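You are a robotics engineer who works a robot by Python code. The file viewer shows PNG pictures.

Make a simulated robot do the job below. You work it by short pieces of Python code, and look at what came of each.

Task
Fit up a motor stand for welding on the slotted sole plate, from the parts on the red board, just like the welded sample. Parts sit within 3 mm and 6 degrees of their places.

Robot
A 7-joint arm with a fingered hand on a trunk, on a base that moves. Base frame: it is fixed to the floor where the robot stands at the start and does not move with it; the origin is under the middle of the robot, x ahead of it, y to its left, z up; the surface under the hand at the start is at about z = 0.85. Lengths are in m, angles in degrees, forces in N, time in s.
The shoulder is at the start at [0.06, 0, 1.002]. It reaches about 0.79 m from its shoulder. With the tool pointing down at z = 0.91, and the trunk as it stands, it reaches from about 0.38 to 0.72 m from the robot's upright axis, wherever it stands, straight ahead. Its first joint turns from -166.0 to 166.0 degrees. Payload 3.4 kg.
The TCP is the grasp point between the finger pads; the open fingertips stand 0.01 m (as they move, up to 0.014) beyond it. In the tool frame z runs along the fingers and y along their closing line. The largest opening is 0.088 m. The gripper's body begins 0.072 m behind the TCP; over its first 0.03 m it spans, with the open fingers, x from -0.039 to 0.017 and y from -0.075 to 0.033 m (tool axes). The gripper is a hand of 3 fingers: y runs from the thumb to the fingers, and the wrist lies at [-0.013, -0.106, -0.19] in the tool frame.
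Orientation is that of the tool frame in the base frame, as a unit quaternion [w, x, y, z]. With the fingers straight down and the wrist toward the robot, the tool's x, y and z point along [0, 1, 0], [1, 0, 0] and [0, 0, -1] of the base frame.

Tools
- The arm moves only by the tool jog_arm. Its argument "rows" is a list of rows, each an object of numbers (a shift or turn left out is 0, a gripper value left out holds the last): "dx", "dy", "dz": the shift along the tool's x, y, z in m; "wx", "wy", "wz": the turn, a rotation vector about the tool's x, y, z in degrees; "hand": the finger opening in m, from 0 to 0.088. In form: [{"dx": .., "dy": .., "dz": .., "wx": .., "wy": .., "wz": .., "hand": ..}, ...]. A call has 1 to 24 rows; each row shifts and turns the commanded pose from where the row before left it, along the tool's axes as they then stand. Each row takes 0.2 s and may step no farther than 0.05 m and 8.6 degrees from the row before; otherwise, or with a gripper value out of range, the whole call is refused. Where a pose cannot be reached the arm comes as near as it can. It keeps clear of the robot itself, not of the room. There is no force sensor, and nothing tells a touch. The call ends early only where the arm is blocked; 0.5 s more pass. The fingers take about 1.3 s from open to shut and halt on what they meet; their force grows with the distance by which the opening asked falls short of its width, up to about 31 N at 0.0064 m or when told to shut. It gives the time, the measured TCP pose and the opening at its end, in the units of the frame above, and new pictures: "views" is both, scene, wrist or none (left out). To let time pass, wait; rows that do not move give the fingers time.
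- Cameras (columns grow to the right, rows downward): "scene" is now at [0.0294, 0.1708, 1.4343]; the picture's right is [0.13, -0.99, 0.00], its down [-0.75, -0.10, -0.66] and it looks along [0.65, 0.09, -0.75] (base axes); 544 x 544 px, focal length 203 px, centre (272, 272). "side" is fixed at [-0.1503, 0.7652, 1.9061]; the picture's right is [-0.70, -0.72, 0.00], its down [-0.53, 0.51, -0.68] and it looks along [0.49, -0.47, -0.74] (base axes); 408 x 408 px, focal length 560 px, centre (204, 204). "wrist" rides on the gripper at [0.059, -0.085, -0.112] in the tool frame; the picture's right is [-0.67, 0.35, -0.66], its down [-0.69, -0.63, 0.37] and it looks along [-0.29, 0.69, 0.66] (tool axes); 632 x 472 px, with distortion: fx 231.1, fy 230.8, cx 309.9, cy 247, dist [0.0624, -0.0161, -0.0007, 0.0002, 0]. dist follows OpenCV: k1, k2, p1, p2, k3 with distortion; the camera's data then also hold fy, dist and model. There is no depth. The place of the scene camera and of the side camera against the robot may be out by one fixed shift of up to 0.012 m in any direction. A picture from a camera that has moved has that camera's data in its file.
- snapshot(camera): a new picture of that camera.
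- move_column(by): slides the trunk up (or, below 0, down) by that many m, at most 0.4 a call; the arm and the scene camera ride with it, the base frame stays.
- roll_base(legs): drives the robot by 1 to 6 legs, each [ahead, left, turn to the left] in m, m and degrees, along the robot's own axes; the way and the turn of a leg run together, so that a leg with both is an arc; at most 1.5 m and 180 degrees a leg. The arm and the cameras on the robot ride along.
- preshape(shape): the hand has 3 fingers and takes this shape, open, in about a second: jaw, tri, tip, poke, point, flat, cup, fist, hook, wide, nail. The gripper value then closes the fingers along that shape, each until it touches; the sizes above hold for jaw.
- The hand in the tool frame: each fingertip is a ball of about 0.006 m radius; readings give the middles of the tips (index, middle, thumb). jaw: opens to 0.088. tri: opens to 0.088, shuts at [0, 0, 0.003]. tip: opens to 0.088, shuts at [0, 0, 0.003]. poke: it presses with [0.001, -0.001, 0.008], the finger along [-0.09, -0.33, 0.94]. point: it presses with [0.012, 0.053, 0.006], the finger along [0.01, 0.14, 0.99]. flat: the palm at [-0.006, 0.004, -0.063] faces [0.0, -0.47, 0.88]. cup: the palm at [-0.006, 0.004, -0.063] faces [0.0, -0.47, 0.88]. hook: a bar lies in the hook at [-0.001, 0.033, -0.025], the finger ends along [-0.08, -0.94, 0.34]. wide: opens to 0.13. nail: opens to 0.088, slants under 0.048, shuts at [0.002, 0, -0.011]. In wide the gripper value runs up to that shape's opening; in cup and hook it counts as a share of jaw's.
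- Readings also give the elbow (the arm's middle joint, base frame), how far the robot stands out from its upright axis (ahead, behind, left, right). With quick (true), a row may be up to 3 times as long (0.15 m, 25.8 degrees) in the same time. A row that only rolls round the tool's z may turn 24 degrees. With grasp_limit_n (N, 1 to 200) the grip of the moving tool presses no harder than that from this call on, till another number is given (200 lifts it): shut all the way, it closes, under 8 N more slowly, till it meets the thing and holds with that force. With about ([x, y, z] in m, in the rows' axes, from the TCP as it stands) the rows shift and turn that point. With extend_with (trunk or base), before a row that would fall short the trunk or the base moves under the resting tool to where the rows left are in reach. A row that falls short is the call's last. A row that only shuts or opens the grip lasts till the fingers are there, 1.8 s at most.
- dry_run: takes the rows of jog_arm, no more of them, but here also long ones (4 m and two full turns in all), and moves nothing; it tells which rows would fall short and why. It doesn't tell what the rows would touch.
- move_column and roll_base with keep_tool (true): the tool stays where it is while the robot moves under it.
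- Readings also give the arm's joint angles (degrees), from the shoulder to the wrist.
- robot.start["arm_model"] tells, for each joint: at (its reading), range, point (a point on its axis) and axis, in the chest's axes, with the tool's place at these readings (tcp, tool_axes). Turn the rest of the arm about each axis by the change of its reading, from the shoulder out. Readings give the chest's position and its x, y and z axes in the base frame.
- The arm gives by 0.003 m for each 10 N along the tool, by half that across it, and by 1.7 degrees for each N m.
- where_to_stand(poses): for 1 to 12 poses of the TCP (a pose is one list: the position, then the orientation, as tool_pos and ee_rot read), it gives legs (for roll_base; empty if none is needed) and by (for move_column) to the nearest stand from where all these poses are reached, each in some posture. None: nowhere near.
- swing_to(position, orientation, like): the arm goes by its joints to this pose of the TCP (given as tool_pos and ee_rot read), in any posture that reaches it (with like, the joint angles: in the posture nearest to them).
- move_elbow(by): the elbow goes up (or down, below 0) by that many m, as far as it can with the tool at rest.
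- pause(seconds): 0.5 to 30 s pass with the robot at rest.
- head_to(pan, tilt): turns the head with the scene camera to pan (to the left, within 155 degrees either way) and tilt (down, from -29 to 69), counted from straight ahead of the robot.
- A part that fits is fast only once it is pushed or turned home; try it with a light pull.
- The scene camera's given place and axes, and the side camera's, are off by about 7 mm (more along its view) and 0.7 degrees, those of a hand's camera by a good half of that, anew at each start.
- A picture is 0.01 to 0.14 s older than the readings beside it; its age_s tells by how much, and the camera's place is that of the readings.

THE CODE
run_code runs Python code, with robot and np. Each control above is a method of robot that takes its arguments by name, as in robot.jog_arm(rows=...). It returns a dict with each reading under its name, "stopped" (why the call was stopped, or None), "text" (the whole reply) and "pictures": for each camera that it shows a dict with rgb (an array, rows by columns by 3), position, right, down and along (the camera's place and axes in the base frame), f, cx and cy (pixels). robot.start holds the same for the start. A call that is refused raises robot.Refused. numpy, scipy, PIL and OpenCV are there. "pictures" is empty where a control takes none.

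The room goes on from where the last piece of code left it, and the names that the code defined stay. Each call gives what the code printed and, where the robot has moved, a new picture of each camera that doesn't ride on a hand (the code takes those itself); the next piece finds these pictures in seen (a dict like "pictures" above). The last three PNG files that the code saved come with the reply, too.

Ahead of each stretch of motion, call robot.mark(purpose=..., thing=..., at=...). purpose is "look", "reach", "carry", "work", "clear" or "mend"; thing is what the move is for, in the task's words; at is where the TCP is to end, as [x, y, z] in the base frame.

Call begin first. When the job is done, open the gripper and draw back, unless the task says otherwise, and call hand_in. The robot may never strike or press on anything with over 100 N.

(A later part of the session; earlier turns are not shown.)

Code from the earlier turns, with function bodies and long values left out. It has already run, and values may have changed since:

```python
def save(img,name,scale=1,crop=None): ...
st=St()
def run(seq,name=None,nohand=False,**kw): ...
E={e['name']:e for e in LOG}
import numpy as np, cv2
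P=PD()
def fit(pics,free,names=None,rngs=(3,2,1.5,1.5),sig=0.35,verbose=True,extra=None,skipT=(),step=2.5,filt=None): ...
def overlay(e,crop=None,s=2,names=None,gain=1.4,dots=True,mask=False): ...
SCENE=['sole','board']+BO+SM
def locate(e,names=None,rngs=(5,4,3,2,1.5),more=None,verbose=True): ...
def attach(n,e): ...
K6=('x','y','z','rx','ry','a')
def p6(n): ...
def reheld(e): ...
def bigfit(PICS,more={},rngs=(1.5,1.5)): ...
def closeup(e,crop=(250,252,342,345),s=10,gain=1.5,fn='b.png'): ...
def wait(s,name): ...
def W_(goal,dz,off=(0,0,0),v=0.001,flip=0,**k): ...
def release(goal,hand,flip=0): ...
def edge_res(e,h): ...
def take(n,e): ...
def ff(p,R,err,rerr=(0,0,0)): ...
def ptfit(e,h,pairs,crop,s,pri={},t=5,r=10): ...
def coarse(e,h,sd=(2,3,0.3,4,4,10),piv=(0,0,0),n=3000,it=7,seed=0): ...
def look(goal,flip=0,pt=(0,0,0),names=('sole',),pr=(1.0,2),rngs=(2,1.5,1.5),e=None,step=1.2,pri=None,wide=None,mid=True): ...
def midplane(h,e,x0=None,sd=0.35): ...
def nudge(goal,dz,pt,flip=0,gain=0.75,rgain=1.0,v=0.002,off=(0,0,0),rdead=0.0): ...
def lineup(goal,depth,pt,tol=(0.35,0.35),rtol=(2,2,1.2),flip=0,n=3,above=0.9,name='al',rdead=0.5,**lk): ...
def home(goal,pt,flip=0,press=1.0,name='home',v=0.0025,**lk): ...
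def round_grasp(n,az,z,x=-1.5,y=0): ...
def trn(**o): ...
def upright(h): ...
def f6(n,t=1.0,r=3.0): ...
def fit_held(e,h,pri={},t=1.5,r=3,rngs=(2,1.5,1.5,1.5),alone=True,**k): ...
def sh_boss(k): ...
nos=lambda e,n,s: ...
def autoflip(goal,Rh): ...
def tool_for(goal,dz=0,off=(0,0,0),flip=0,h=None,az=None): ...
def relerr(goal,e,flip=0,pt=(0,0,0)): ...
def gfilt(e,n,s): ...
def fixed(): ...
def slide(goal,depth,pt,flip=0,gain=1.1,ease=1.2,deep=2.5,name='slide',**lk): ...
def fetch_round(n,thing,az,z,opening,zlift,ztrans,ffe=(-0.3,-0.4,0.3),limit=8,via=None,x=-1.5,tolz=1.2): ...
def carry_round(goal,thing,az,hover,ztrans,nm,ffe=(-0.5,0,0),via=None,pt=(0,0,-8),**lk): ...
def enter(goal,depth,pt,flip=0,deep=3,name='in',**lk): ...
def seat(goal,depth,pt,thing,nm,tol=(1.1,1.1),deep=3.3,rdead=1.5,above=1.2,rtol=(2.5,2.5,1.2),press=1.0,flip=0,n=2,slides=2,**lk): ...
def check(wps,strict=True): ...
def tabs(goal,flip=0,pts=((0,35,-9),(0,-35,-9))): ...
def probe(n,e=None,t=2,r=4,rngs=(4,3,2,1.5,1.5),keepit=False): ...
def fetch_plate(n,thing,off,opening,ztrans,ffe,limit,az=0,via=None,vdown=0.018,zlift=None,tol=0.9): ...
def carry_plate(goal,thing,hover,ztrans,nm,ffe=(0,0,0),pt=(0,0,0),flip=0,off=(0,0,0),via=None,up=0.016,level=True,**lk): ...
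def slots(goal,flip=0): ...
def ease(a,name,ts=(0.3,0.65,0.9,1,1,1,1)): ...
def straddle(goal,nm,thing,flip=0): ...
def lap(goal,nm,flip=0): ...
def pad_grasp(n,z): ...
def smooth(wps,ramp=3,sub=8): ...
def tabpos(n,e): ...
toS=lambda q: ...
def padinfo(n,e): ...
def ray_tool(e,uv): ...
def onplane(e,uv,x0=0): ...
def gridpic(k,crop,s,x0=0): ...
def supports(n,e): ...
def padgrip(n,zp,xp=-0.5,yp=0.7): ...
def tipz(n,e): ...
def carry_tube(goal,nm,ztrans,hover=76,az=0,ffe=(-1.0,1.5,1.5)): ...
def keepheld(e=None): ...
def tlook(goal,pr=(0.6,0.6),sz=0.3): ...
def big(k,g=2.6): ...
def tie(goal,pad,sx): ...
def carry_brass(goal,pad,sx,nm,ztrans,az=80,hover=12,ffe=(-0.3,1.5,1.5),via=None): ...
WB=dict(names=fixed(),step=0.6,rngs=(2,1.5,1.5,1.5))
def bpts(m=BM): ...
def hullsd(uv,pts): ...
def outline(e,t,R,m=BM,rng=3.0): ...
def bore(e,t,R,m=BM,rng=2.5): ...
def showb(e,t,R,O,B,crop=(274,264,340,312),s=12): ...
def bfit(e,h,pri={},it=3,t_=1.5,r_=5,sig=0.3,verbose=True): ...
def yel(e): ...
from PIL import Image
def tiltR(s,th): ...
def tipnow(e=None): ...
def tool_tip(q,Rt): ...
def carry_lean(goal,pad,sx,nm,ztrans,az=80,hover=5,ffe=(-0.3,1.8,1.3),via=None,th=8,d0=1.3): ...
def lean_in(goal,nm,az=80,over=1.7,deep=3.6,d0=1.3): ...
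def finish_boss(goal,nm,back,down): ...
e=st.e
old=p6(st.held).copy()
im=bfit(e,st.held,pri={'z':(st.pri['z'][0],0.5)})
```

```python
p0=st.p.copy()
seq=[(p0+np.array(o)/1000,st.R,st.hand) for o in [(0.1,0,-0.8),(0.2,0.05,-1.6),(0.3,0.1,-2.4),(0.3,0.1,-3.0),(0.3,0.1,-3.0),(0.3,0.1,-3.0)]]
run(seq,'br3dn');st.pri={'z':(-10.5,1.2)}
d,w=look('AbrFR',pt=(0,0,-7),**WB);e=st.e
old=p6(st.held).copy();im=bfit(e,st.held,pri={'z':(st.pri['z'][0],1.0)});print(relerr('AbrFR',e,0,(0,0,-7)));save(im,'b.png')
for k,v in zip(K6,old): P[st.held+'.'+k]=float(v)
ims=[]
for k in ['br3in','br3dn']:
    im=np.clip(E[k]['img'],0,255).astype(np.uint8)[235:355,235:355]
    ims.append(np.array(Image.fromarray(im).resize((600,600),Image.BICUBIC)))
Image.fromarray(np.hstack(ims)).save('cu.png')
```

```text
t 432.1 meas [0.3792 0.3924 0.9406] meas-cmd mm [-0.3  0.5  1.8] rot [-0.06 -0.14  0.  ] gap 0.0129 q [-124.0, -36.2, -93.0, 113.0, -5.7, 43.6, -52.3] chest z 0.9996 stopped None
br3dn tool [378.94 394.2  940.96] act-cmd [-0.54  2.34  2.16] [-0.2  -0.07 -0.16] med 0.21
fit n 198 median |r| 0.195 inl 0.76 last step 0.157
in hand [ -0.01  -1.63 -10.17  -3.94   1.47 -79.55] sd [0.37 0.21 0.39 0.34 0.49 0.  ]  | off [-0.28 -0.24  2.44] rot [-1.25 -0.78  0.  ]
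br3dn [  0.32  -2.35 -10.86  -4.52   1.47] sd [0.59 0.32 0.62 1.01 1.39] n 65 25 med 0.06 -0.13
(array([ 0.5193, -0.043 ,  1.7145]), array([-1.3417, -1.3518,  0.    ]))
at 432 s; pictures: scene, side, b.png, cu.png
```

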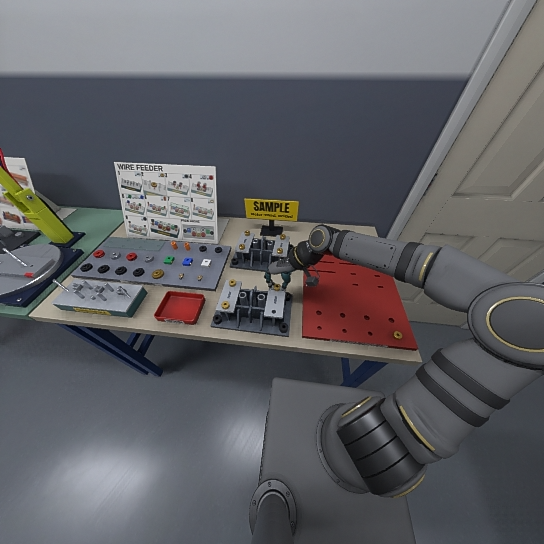

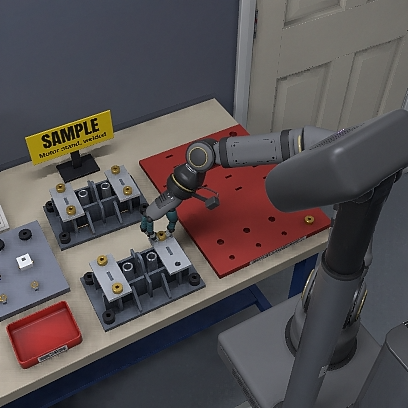

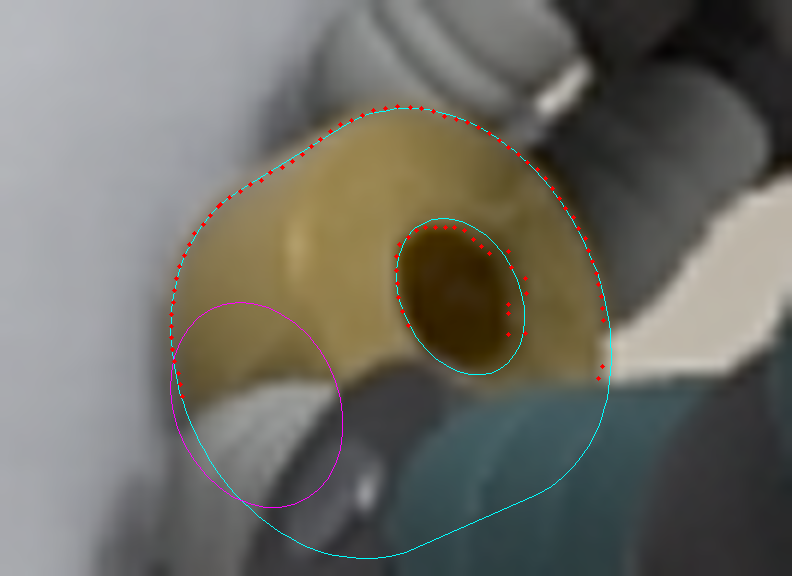

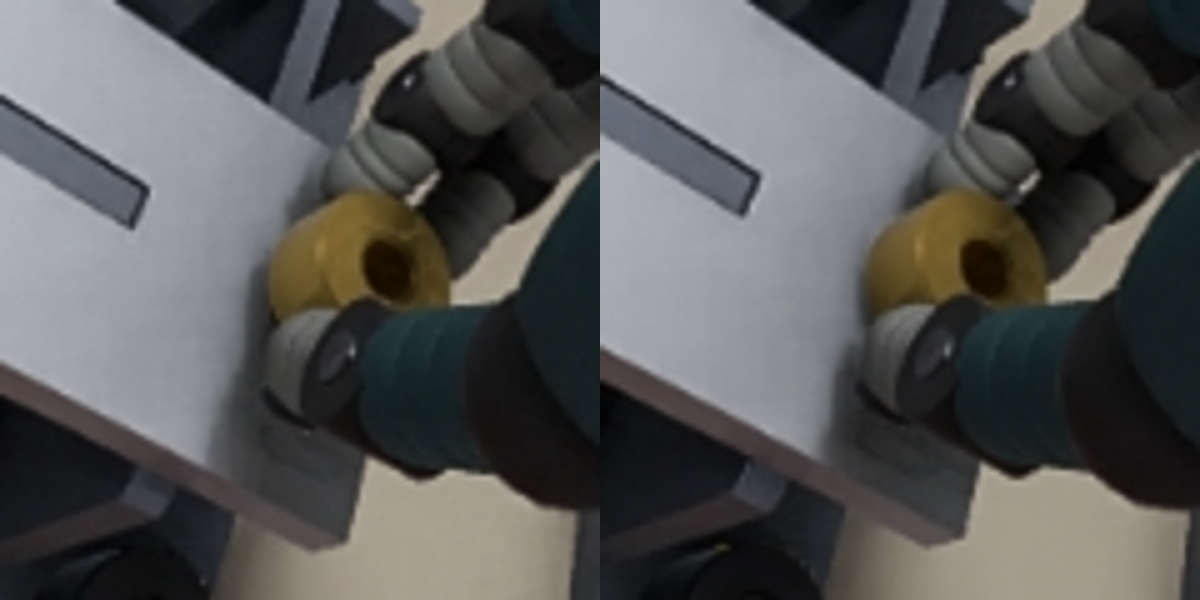

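```python
e=finish_boss('AbrFR','br3',(0.0,0.0),2.0)
probe('ApR',e,t=1,r=1.5,rngs=(3,2,1.5,1.5));probe('AbrFR',e,t=1,r=2,rngs=(3,2,1.5,1.5))
closeup(e,(230,232,362,365),5,fn='cu.png')
```

```text
t 433.2 meas [0.378  0.3947 0.9393] meas-cmd mm [-1.4  2.8  2.5] rot [-0.06 -0.14  0.  ] gap 0.0136 q [-124.2, -36.2, -93.2, 113.2, -5.8, 43.3, -52.3] chest z 0.9996 stopped None
t 434.8 meas [0.378  0.3947 0.9392] meas-cmd mm [-1.4  2.8  2.4] rot [-0.06 -0.14  0.  ] gap 0.0332 q [-124.2, -36.3, -93.2, 113.2, -5.8, 43.3, -52.3] chest z 0.9996 stopped None
fit n 2230 median |r| 0.214 inl 0.80 last step 0.034
br3rel tool [378.46 395.02 939.37] act-cmd [-1.01  3.16  2.57] [-0.19 -0.09 -0.15] act-read [-0.26  0.47  0.44 -0.18  0.05 -0.14]
fit n 738 median |r| 0.084 inl 0.99 last step 0.004
ApR [-0.05 -0.04  0.08  0.08 -0.07 -0.04] sd [0.02 0.04 0.07 0.08 0.09 0.04]
fit n 156 median |r| 0.210 inl 0.78 last step 0.109
AbrFR [-0.71 -0.49  1.03 -3.74 -0.67 -0.  ] sd [0.18 0.24 0.29 0.43 0.39 0.  ]
at 435 s; pictures: scene, side, cu.png
```

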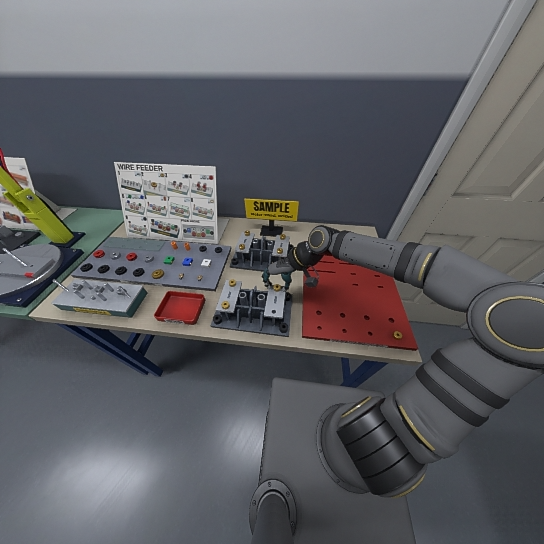

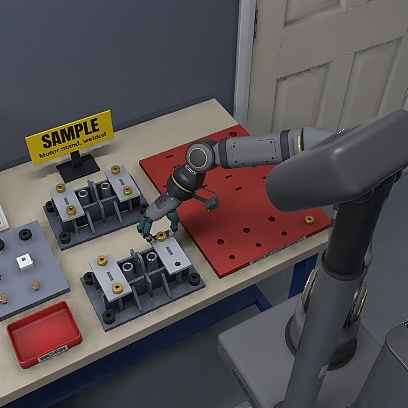

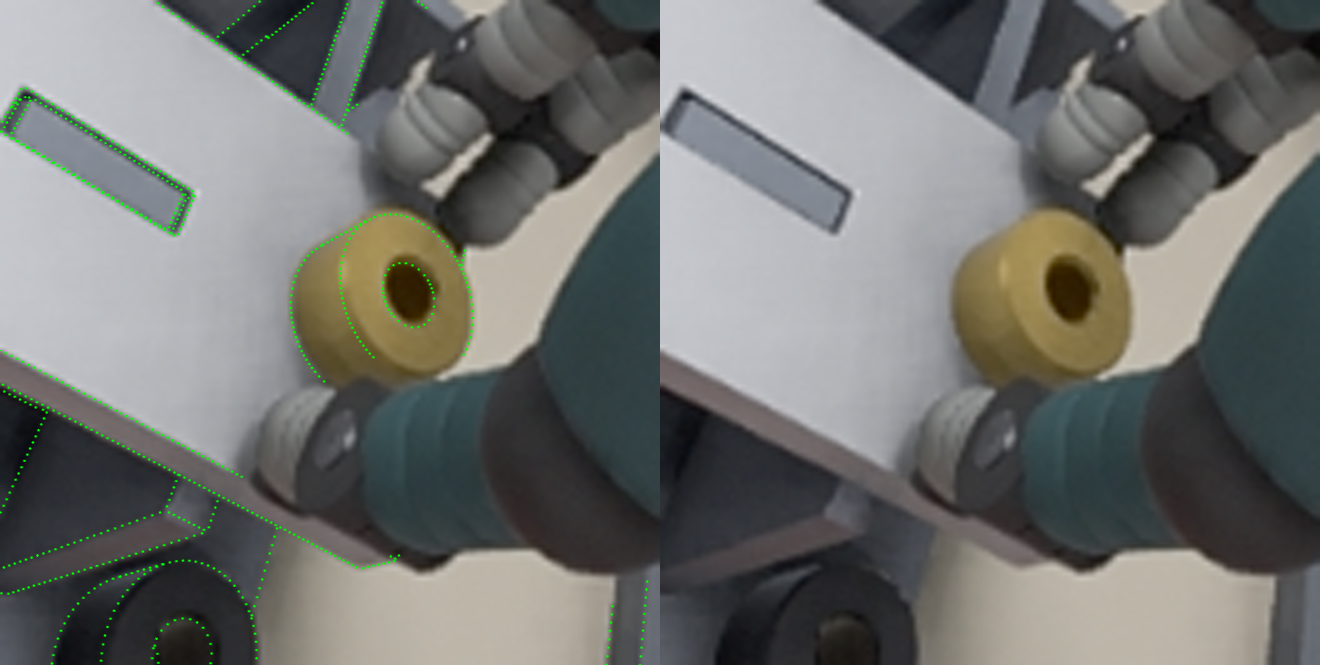

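```python
ims=[]
for k,n in [('br1rel','AbrFL'),('br2rel','AbrNL'),('br3rel','AbrFR')]:
    e=E[k];old=p6(n).copy()
    bfit(e,n,pri={'z':(0,0.05)});
    for kk,v in zip(K6,old): P[n+'.'+kk]=float(v)
    im=bfit(e,n,pri={'z':(0,0.02),'rx':(0,0.05),'ry':(0,0.05)});ims.append(im[:,100:700])
    for kk,v in zip(K6,old): P[n+'.'+kk]=float(v)
save(np.hstack(ims),'b.png')
```

```text
br1rel [ 0.41 -1.34 -0.01 -4.01 -0.66] sd [0.15 0.13 0.05 1.   1.09] n 87 36 med 0.14 0.14
br1rel [ 0.3  -0.93 -0.   -0.   -0.  ] sd [0.08 0.09 0.02 0.05 0.05] n 88 36 med 0.31 0.35
br2rel [-0.88 -1.46 -0.01 -4.35 -0.43] sd [0.13 0.12 0.05 1.01 1.02] n 104 36 med 0.23 0.16
br2rel [-1.13 -1.08 -0.   -0.   -0.  ] sd [0.08 0.08 0.02 0.05 0.05] n 105 36 med 0.38 0.28
br3rel [ 0.23  0.5  -0.01 -2.02 -1.6 ] sd [0.15 0.15 0.05 1.11 1.1 ] n 84 36 med 0.14 0.18
br3rel [-0.01  0.76 -0.   -0.   -0.  ] sd [0.07 0.07 0.02 0.05 0.05] n 86 36 med 0.21 0.34
at 435 s; pictures: b.png
```

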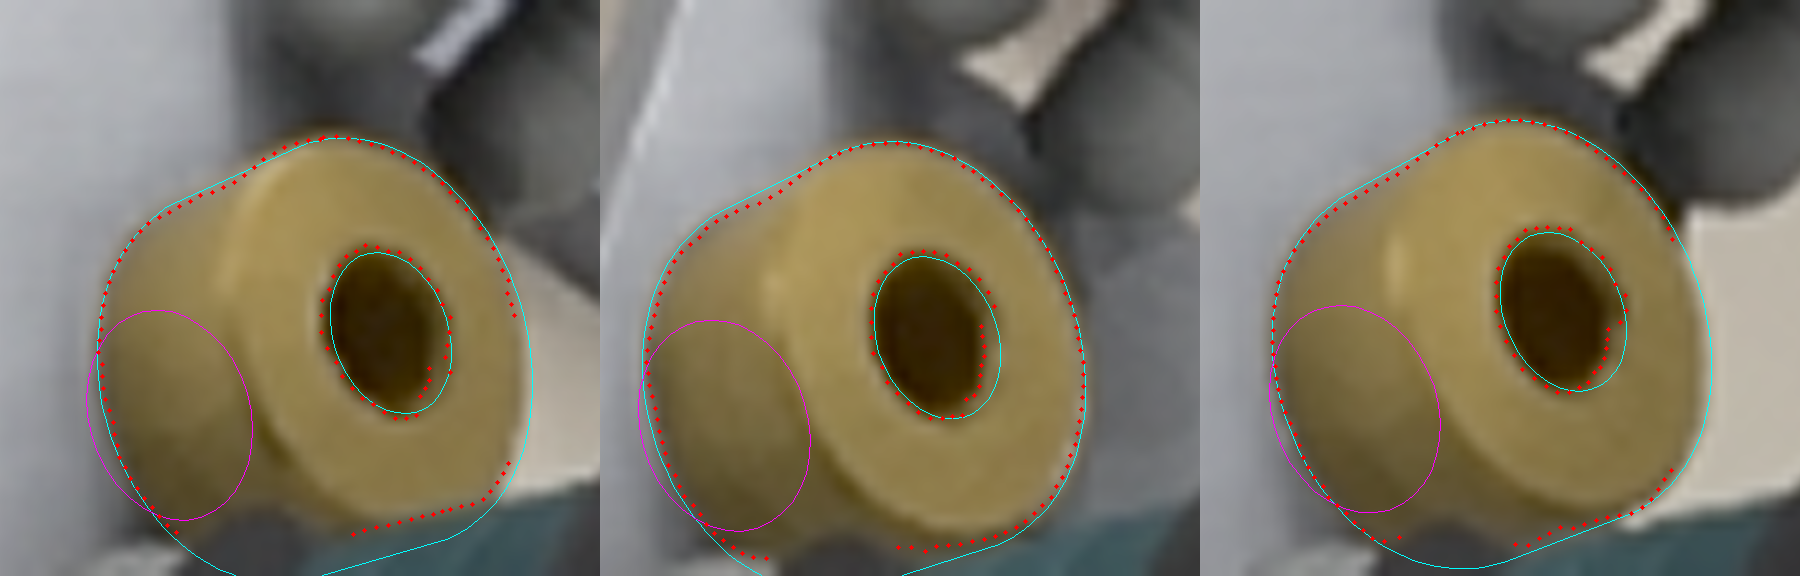

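```python
P['AbrFR.y']+=0.4
e=fetch_round('br4','brass boss',80,10.6,0.036,0.972,0.92,ffe=(-3.2,0.9,3.2),limit=8,via=[dict(p=[0.36,0.31,0.972],v=0.045,r=0.04)])
closeup(e,(250,252,342,345),8,fn='cu.png')
```

```text
13 rows: every row is in reach
t 438.1 meas [0.2967 0.0388 0.8767] meas-cmd mm [-2.1  0.7  3.2] rot [-0.12  0.22 -0.18] gap 0.0346 q [-68.2, -61.7, -92.3, 114.9, -26.6, 73.9, -90.6] chest z 1.0005 stopped None
fit n 1639 median |r| 0.250 inl 0.77 last step 0.064
br4pre tool [295.8   39.51 876.35] act-cmd [-3.01  1.41  2.86] [ 0.04  0.17 -0.24] act-read [-1.   -0.03 -0.27  0.13 -0.01 -0.01]
to go [-0.49 -0.33  0.34]
t 439.8 meas [0.2966 0.0386 0.8767] meas-cmd mm [-2.2  0.5  3.2] rot [-0.12  0.22 -0.18] gap 0.0154 q [-68.2, -61.7, -92.3, 114.9, -26.6, 73.9, -90.6] chest z 1.0005 stopped None
fit n 1580 median |r| 0.249 inl 0.76 last step 0.091
br4grip tool [295.71  39.24 876.3 ] act-cmd [-3.1   1.14  2.8 ] [ 0.    0.18 -0.26] act-read [-1.1  -0.07 -0.3   0.1  -0.01 -0.03]
in hand [ -0.11  -1.14 -10.2   -0.18  -0.03 -79.77]
fit n 108 median |r| 0.133 inl 0.85 last step 0.083
br4@br4grip [  0.45  -1.46  -9.97  -1.05   0.32 -79.77] [0.22 0.13 0.22 0.44 0.53 0.  ]
[[ 0.0052  0.0133  0.0031]
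 [-0.009   0.0129  0.003 ]
 [ 0.     -0.0145  0.0024]]
at 440 s; pictures: scene, side, cu.png
```

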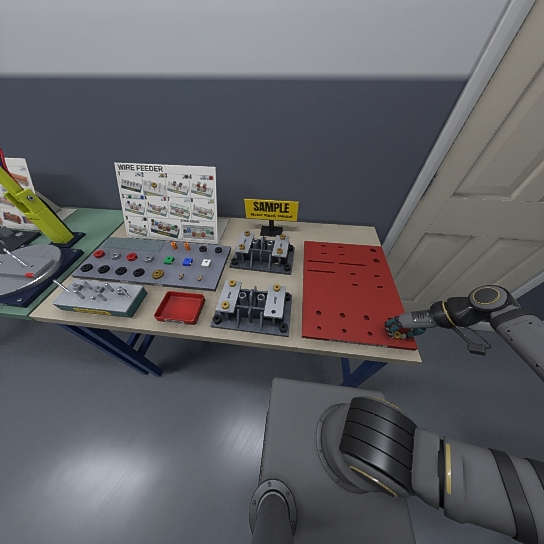

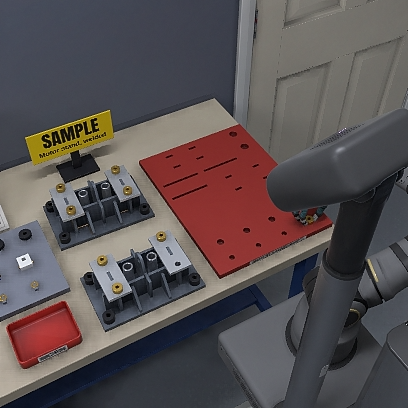

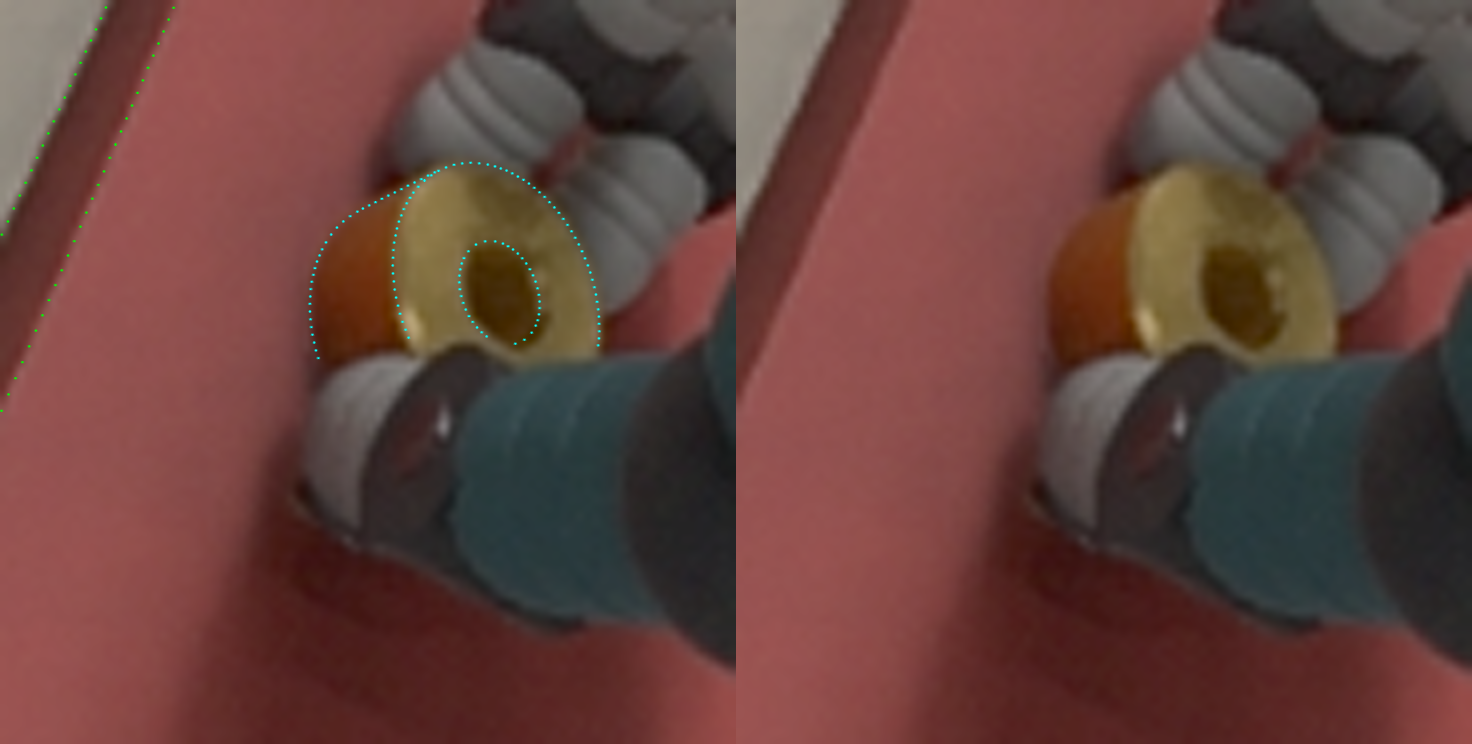

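```python
d,w=carry_lean('AbrNR','ApR',-1,'br4',0.968,ffe=(-0.3,2.5,1.0),via=[dict(p=[0.297,0.28,0.968],v=0.045,r=0.04)])
e=st.e
closeup(e,(230,232,362,365),5,fn='cu.png');save(overlay(e,(0,0,632,472),2,dots=True,gain=1.3),'full.png')
old=p6(st.held).copy();im=bfit(e,st.held,pri={'z':(st.pri['z'][0],0.1)});print(relerr('AbrNR',e,0,(0,0,-7)))
for k,v in zip(K6,old): P[st.held+'.'+k]=float(v)
print(e['tips'])
```

```text
tied AbrNR [-0.07  0.32  0.    0.    0.    0.  ] [0. 0. 0.]
14 rows: every row is in reach
14
t 443.7 meas [0.298  0.3916 0.9507] meas-cmd mm [-0.2 -0.7  1.8] rot [-0.15 -0.05 -0.13] gap 0.0135 q [-87.6, -35.4, -57.3, 137.6, 1.2, 31.0, -55.6] chest z 1.0003 stopped None
br4hov tool [297.29 392.68 951.26] act-cmd [-0.9   0.37  2.37] [-0.39  0.05 -0.33] med 0.22
fit n 428 median |r| 0.133 inl 0.97 last step 0.002
[-0.12  0.19  0.    0.    0.   -0.07]
tied AbrNR [-0.12  0.23  0.    0.    0.    0.  ] [0. 0. 0.]
br4hov tool [297.28 392.64 951.2 ] act-cmd [-0.91  0.33  2.31] [-0.37  0.04 -0.33] med 0.22
fit n 203 median |r| 0.209 inl 0.76 last step 0.083
in hand [  0.18  -1.85  -9.89  -1.4    0.59 -79.77] sd [0.21 0.12 0.21 0.36 0.5  0.  ]  | off [ 0.87 -1.81 13.39] rot [ 3.69 -7.6  -0.  ]
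br4hov [  0.15  -2.13 -10.06  -2.53   0.71] sd [0.16 0.14 0.1  1.07 1.31] n 69 25 med 0.07 -0.42
(array([ 1.2893, -1.9069, 13.2658]), array([ 3.3803, -8.6972,  0.    ]))
[[ 0.0053  0.0128  0.0036]
 [-0.009   0.0129  0.003 ]
 [ 0.001  -0.0141  0.0025]]
at 444 s; pictures: scene, side, cu.png, full.png
```

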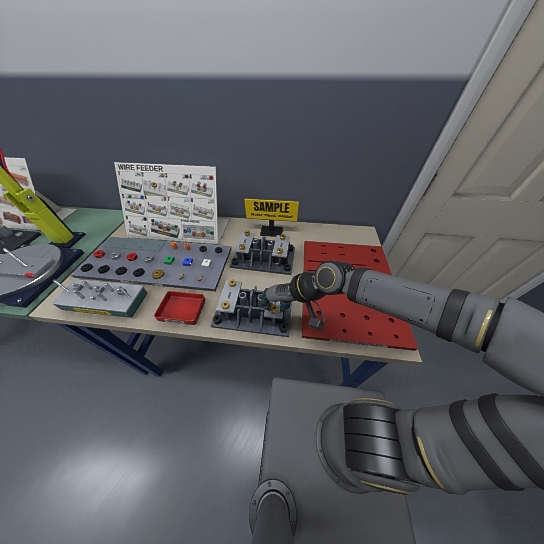

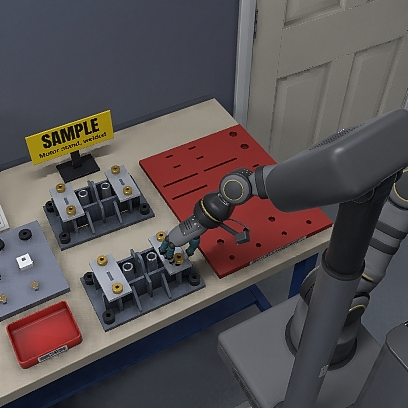

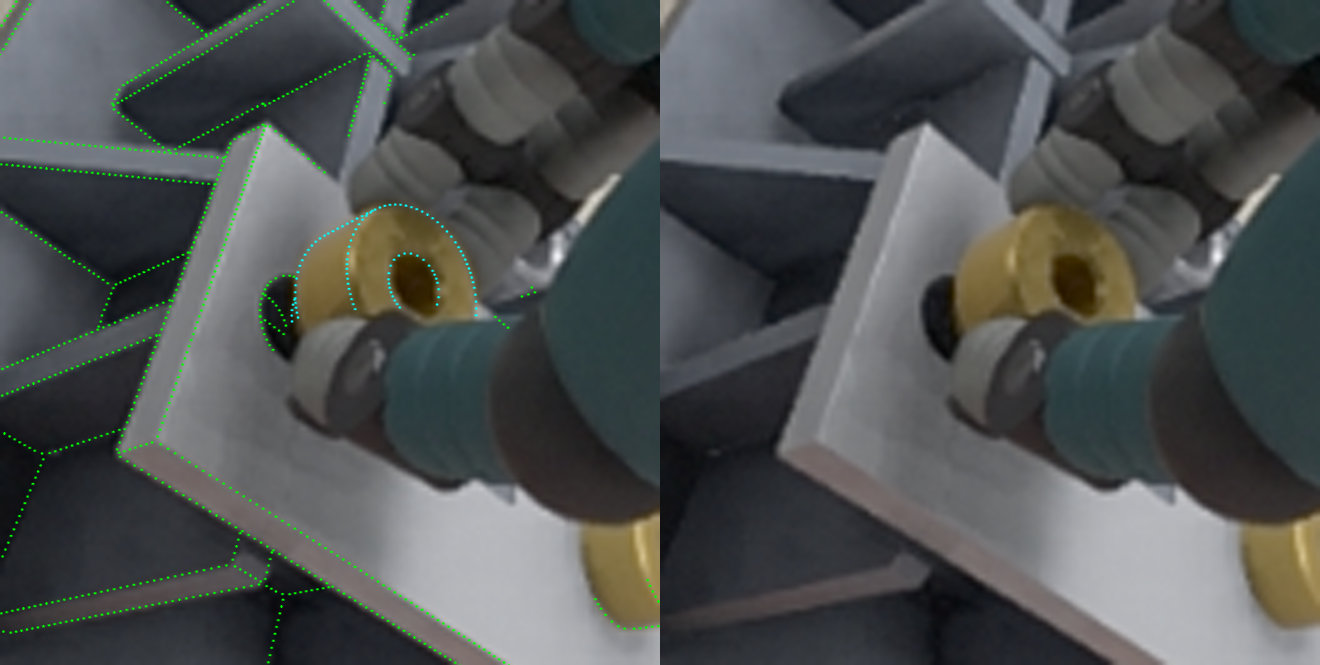

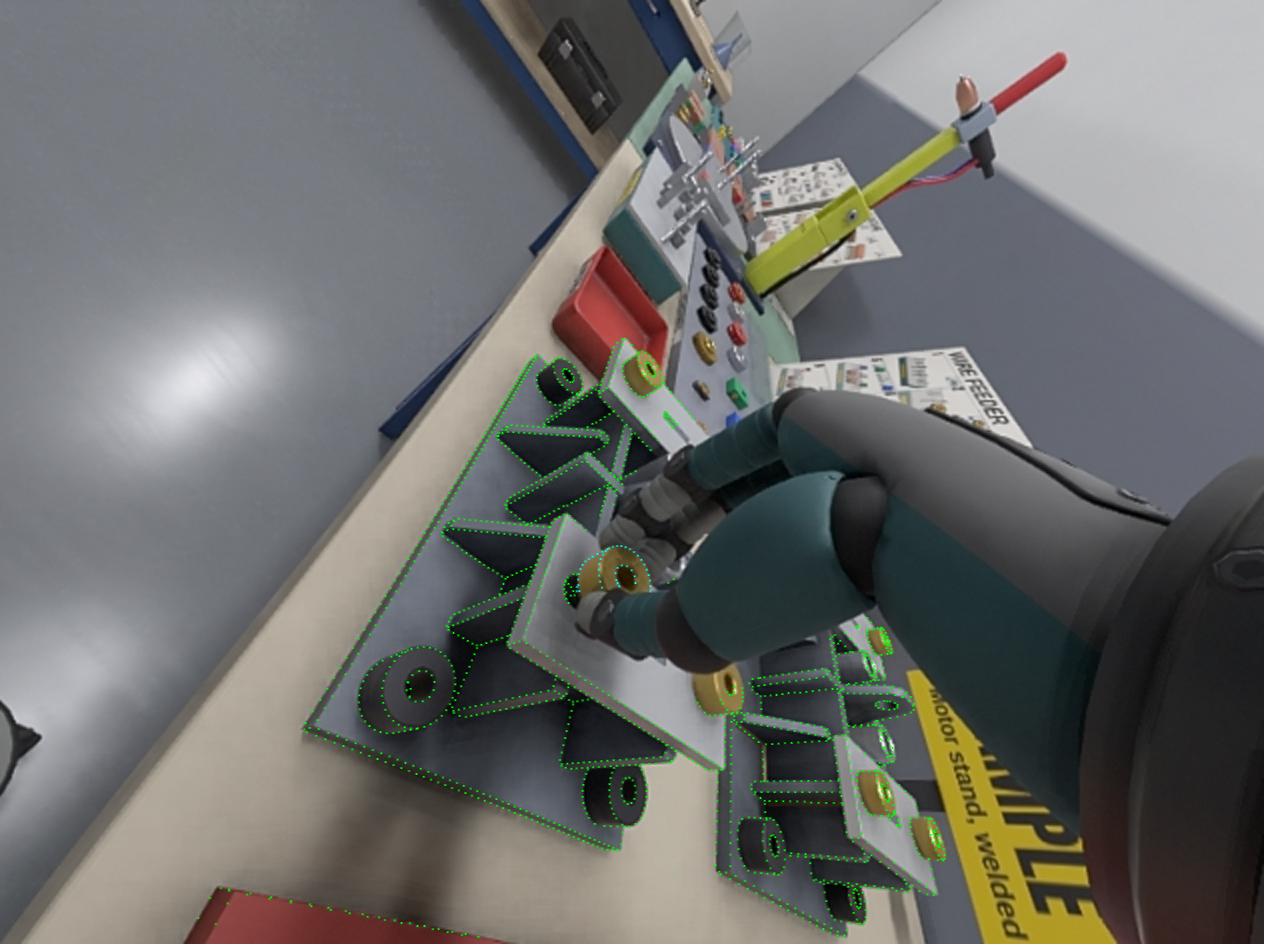

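```python
d,w=lean_in('AbrNR','br4',over=1.3,d0=1.6,deep=4.2)
e=st.e
closeup(e,(230,232,362,365),5,fn='cu.png')
old=p6(st.held).copy();im=bfit(e,st.held,pri={'z':(st.pri['z'][0],0.5)});print(relerr('AbrNR',e,0,(0,0,-7)));save(im,'b.png')
for k,v in zip(K6,old): P[st.held+'.'+k]=float(v)
print(e['tips']);probe('ApR',e,t=1,r=1.5,rngs=(3,2,1.5,1.5))
```

```text
every row is in reach [-3.6  7.7  0. ]
t 446.8 meas [0.2996 0.3977 0.9414] meas-cmd mm [0.5 2.9 2.7] rot [-0.03 -0.05 -0.17] gap 0.0135 q [-96.8, -29.2, -66.2, 131.5, 5.5, 37.1, -55.3] chest z 1.0003 stopped None
br4in tool [298.91 397.72 941.58] act-cmd [-0.21  2.89  2.87] [-0.23 -0.09 -0.31] med 0.25
fit n 222 median |r| 0.207 inl 0.76 last step 0.096
in hand [  0.36  -2.29 -10.34  -1.61   1.46 -79.77] sd [0.35 0.2  0.36 0.31 0.43 0.  ]  | off [0.69 2.27 2.91] rot [-0.71 -0.17 -0.  ]
br4in [ -0.43  -2.62 -10.01  -3.21   1.86] sd [0.42 0.24 0.42 1.04 1.34] n 68 25 med 0.15 0.09
(array([1.0717, 1.355 , 3.2287]), array([-1.3662, -1.6808,  0.    ]))
[[ 0.005   0.012   0.0027]
 [-0.009   0.0129  0.003 ]
 [-0.0004 -0.0155  0.0029]]
fit n 421 median |r| 0.086 inl 0.99 last step 0.054
ApR [ 0.22  0.25 -0.15 -0.31 -0.08 -1.54] sd [0.12 0.07 0.17 0.14 0.09 0.05]
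at 447 s; pictures: scene, side, cu.png, b.png
```

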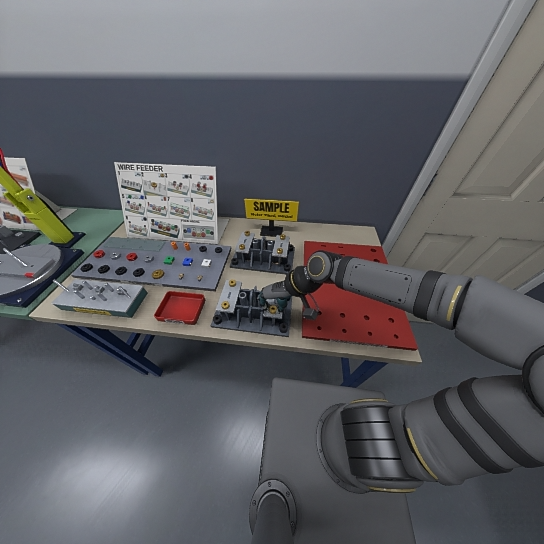

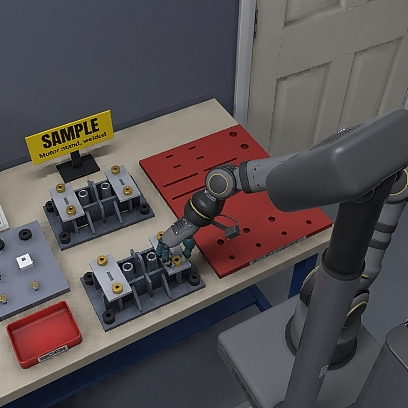

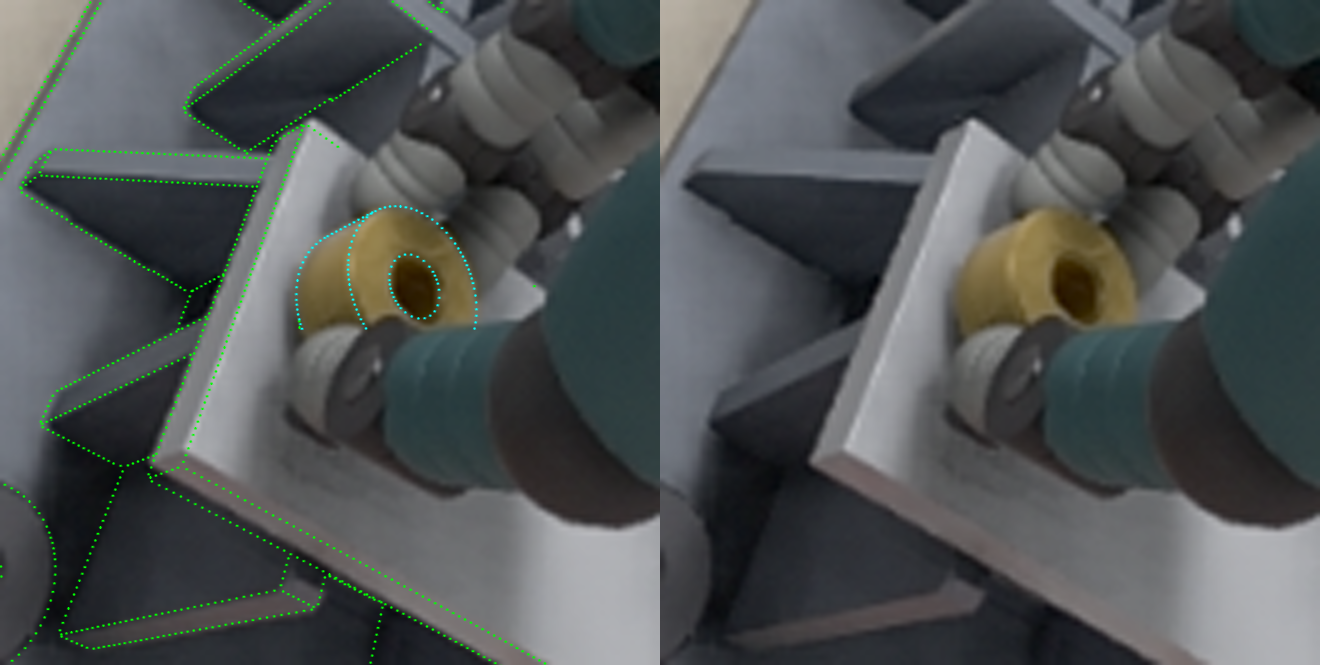

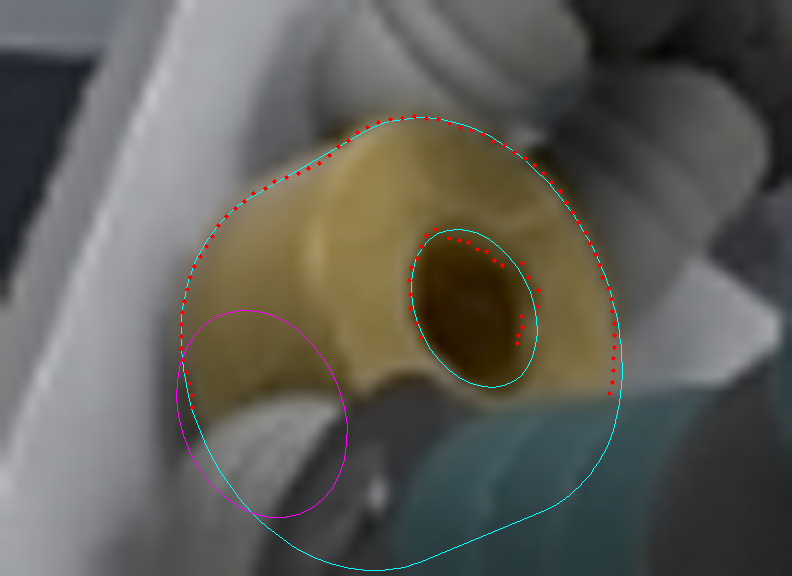

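```python
e=finish_boss('AbrNR','br4',(-0.4,-2.0),2.9)
probe('ApR',e,t=1,r=1.5,rngs=(3,2,1.5,1.5));probe('AbrNR',e,t=1,r=2,rngs=(3,2,1.5,1.5))
closeup(e,(230,232,362,365),5,fn='cu.png')
```

```text
t 447.7 meas [0.2989 0.3954 0.9386] meas-cmd mm [0.2 2.6 2.8] rot [ 0.09 -0.16 -0.17] gap 0.0135 q [-96.8, -29.4, -66.4, 132.0, 5.4, 36.6, -55.7] chest z 1.0003 stopped None
t 449.3 meas [0.2988 0.3953 0.9381] meas-cmd mm [0.1 2.5 2.3] rot [ 0.09 -0.16 -0.17] gap 0.0337 q [-96.8, -29.4, -66.4, 132.1, 5.4, 36.5, -55.7] chest z 1.0003 stopped None
fit n 1762 median |r| 0.250 inl 0.76 last step 0.039
br4rel tool [298.05 396.86 938.42] act-cmd [-0.67  4.03  2.62] [-0.26 -0.06 -0.3 ] act-read [-1.24  0.51  0.65 -0.28  0.12 -0.1 ]
fit n 390 median |r| 0.088 inl 0.96 last step 0.003
ApR [-0.07 -0.89  1.16 -0.57 -0.74 -1.71] sd [0.11 0.07 0.15 0.14 0.09 0.05]
fit n 166 median |r| 0.229 inl 0.84 last step 0.291
AbrNR [-0.59  0.65  1.11  0.16 -0.56  0.  ] sd [0.19 0.24 0.28 0.43 0.35 0.  ]
at 449 s; pictures: scene, side, cu.png
```

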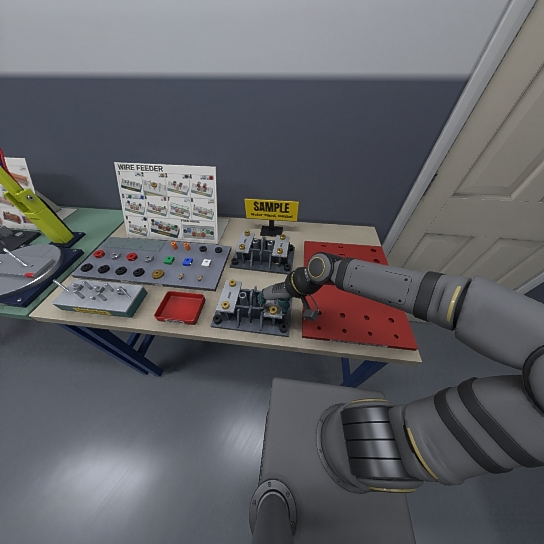

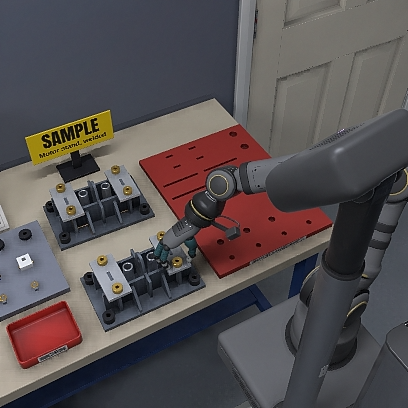

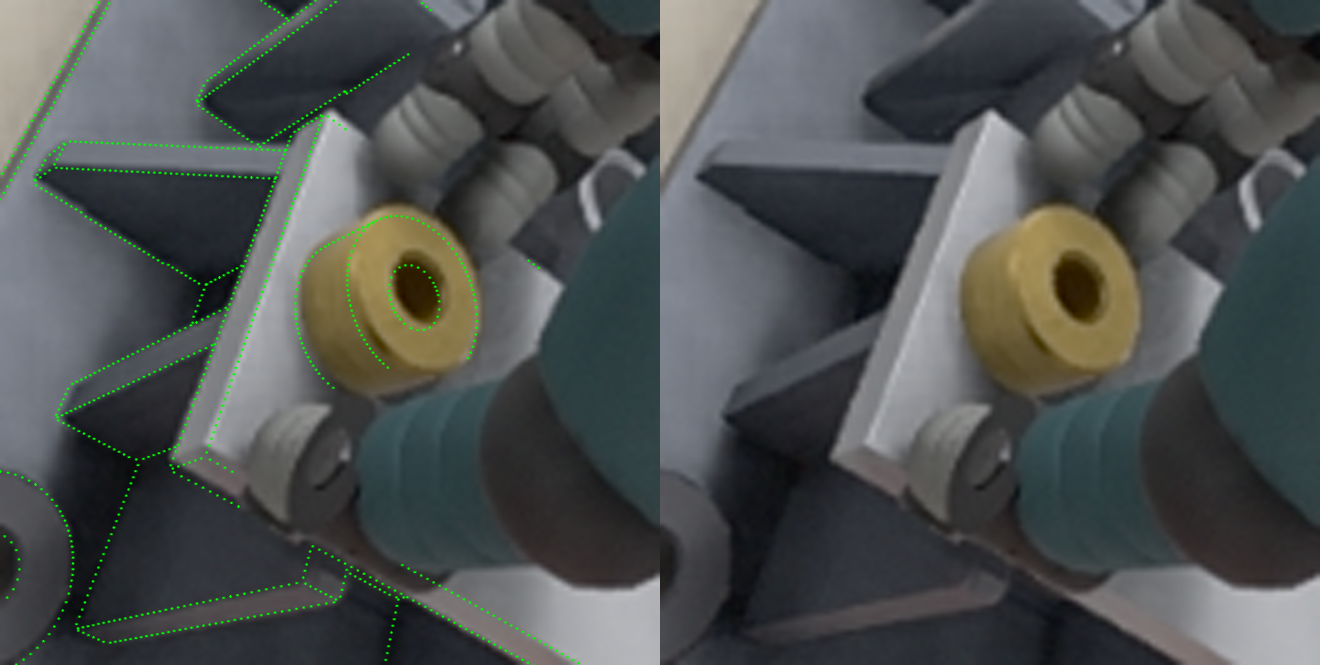

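```python
e=E['br4rel']
for i in range(2):
    fit([e],{'ApR.'+k:(P['ApR.'+k],1.5) for k in 'xya'},names=['ApR'],rngs=(3,2,1.5),step=1.0)
    fit([e],{n+'.'+k:(P[n+'.'+k],1.5) for k in 'xy' for n in('AbrNR','AbrFR')},names=['AbrNR','AbrFR'],rngs=(3,2,1.5),step=1.0)
    locate(e,fixed())
print(p6('ApR'),p6('AbrNR'),p6('AbrFR'))
probe('ApR',e,t=1,r=1.5,rngs=(2,1.5,1.5));probe('AbrNR',e,t=1,r=2,rngs=(2,1.5,1.5));probe('AbrFR',e,t=1,r=2,rngs=(2,1.5,1.5))
old=p6('AbrNR').copy();bfit(e,'AbrNR',pri={'z':(0,0.02),'rx':(0,0.05),'ry':(0,0.05)})
for kk,v in zip(K6,old): P['AbrNR.'+kk]=float(v)
save(overlay(e,(0,0,632,472),2,dots=True,gain=1.3),'full.png');closeup(e,(230,232,402,405),4,fn='cu.png')
print(e['tips'])
print([ (n,np.round(p6(n),2).tolist()) for n in SCENE if n[0]=='A'])
```

```text
fit n 383 median |r| 0.111 inl 0.97 last step 0.010
fit n 267 median |r| 0.291 inl 0.75 last step 0.049
fit n 1846 median |r| 0.224 inl 0.80 last step 0.033
br4rel tool [298.07 396.83 938.36] act-cmd [-0.65  4.    2.56] [-0.23 -0.07 -0.3 ] act-read [-1.23  0.48  0.6  -0.26  0.11 -0.1 ]
fit n 382 median |r| 0.111 inl 0.97 last step 0.006
fit n 269 median |r| 0.303 inl 0.74 last step 0.054
fit n 1843 median |r| 0.221 inl 0.80 last step 0.031
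br4rel tool [298.06 396.8  938.33] act-cmd [-0.65  3.97  2.53] [-0.21 -0.07 -0.3 ] act-read [-1.23  0.45  0.56 -0.23  0.11 -0.1 ]
[-0.03 -0.12  0.    0.    0.   -1.47] [-0.1   1.74  0.    0.    0.    0.  ] [-0.03 -0.76  0.    0.    0.    0.  ]
fit n 381 median |r| 0.105 inl 0.96 last step 0.009
ApR [ 0.21  0.08 -0.36 -0.14 -0.1  -0.05] sd [0.13 0.07 0.18 0.15 0.1  0.05]
fit n 167 median |r| 0.246 inl 0.69 last step 0.033
AbrNR [-0.57 -1.1   1.03 -3.22 -0.29 -0.  ] sd [0.21 0.26 0.3  0.37 0.37 0.  ]
fit n 103 median |r| 0.166 inl 0.76 last step 0.074
AbrFR [-0.21 -0.2   0.33 -0.38 -1.91 -0.  ] sd [0.58 0.25 0.38 0.51 0.39 0.  ]
br4rel [-0.14  1.52 -0.   -0.    0.  ] sd [0.07 0.07 0.02 0.05 0.05] n 116 36 med 0.22 0.40
[[ 0.0055  0.0232  0.0036]
 [-0.0086  0.0235  0.003 ]
 [-0.0001 -0.0258  0.0028]]
[('AgFL', [0.0, 0.0, 0.0, 0.0, 0.0, 90.0]), ('AgFR', [0.0, 0.0, 0.0, 0.0, 0.0, 90.0]), ('AgNL', [0.0, 0.0, 0.0, 0.0, 0.0, -90.0]), ('AgNR', [0.0, 0.0, 0.0, 0.0, 0.0, -90.0]), ('AbkFL', [0.0, 0.0, 0.0, 0.0, 0.0, 0.0]), ('AbkNL', [0.0, 0.0, 0.0, 0.0, 0.0, 0.0]), ('AbkFR', [0.0, 0.0, 0.0, 0.0, 0.0, 0.0]), ('AbkNR', [0.0, 0.0, 0.0, 0.0, 0.0, 0.0]), ('AwF', [0.0, 0.0, 0.0, 0.0, 0.0, 0.0]), ('AwN', [0.0, 0.0, 0.0, 0.0, 0.0, 0.0]), ('Alug', [0.0, 0.0, 0.0, 0.0, 0.0, 90.0]), ('ArL', [0.0, 0.0, 0.0, 0.0, 0.0, 90.0]), ('ArR', [0.0, 0.0, 0.0, 0.0, 0.0, 90.0]), ('ApR', [-0.03, -0.12, 0.0, 0.0, 0.0, -1.47]), ('ApL', [-0.9, -0.24, 0.0, 0.0, 0.0, 0.74]), ('AtR', [0.0, 0.0, 0.0, 0.0, 0.0, 0.0]), ('AtL', [0.0, 0.0, 0.0, 0.0, 0.0, 0.0]), ('AbrFL', [-0.63, 0.1, 0.0, 0.0, 0.0, 0.0]), ('AbrNL', [-1.12, -0.91, 0.0, 0.0, 0.0, 0.0]), ('AbrFR', [-0.03, -0.76, 0.0, 0.0, 0.0, 0.0]), ('AbrNR', [-0.1, 1.74, 0.0, 0.0, 0.0, 0.0])]
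at 449 s; pictures: full.png, cu.png
```

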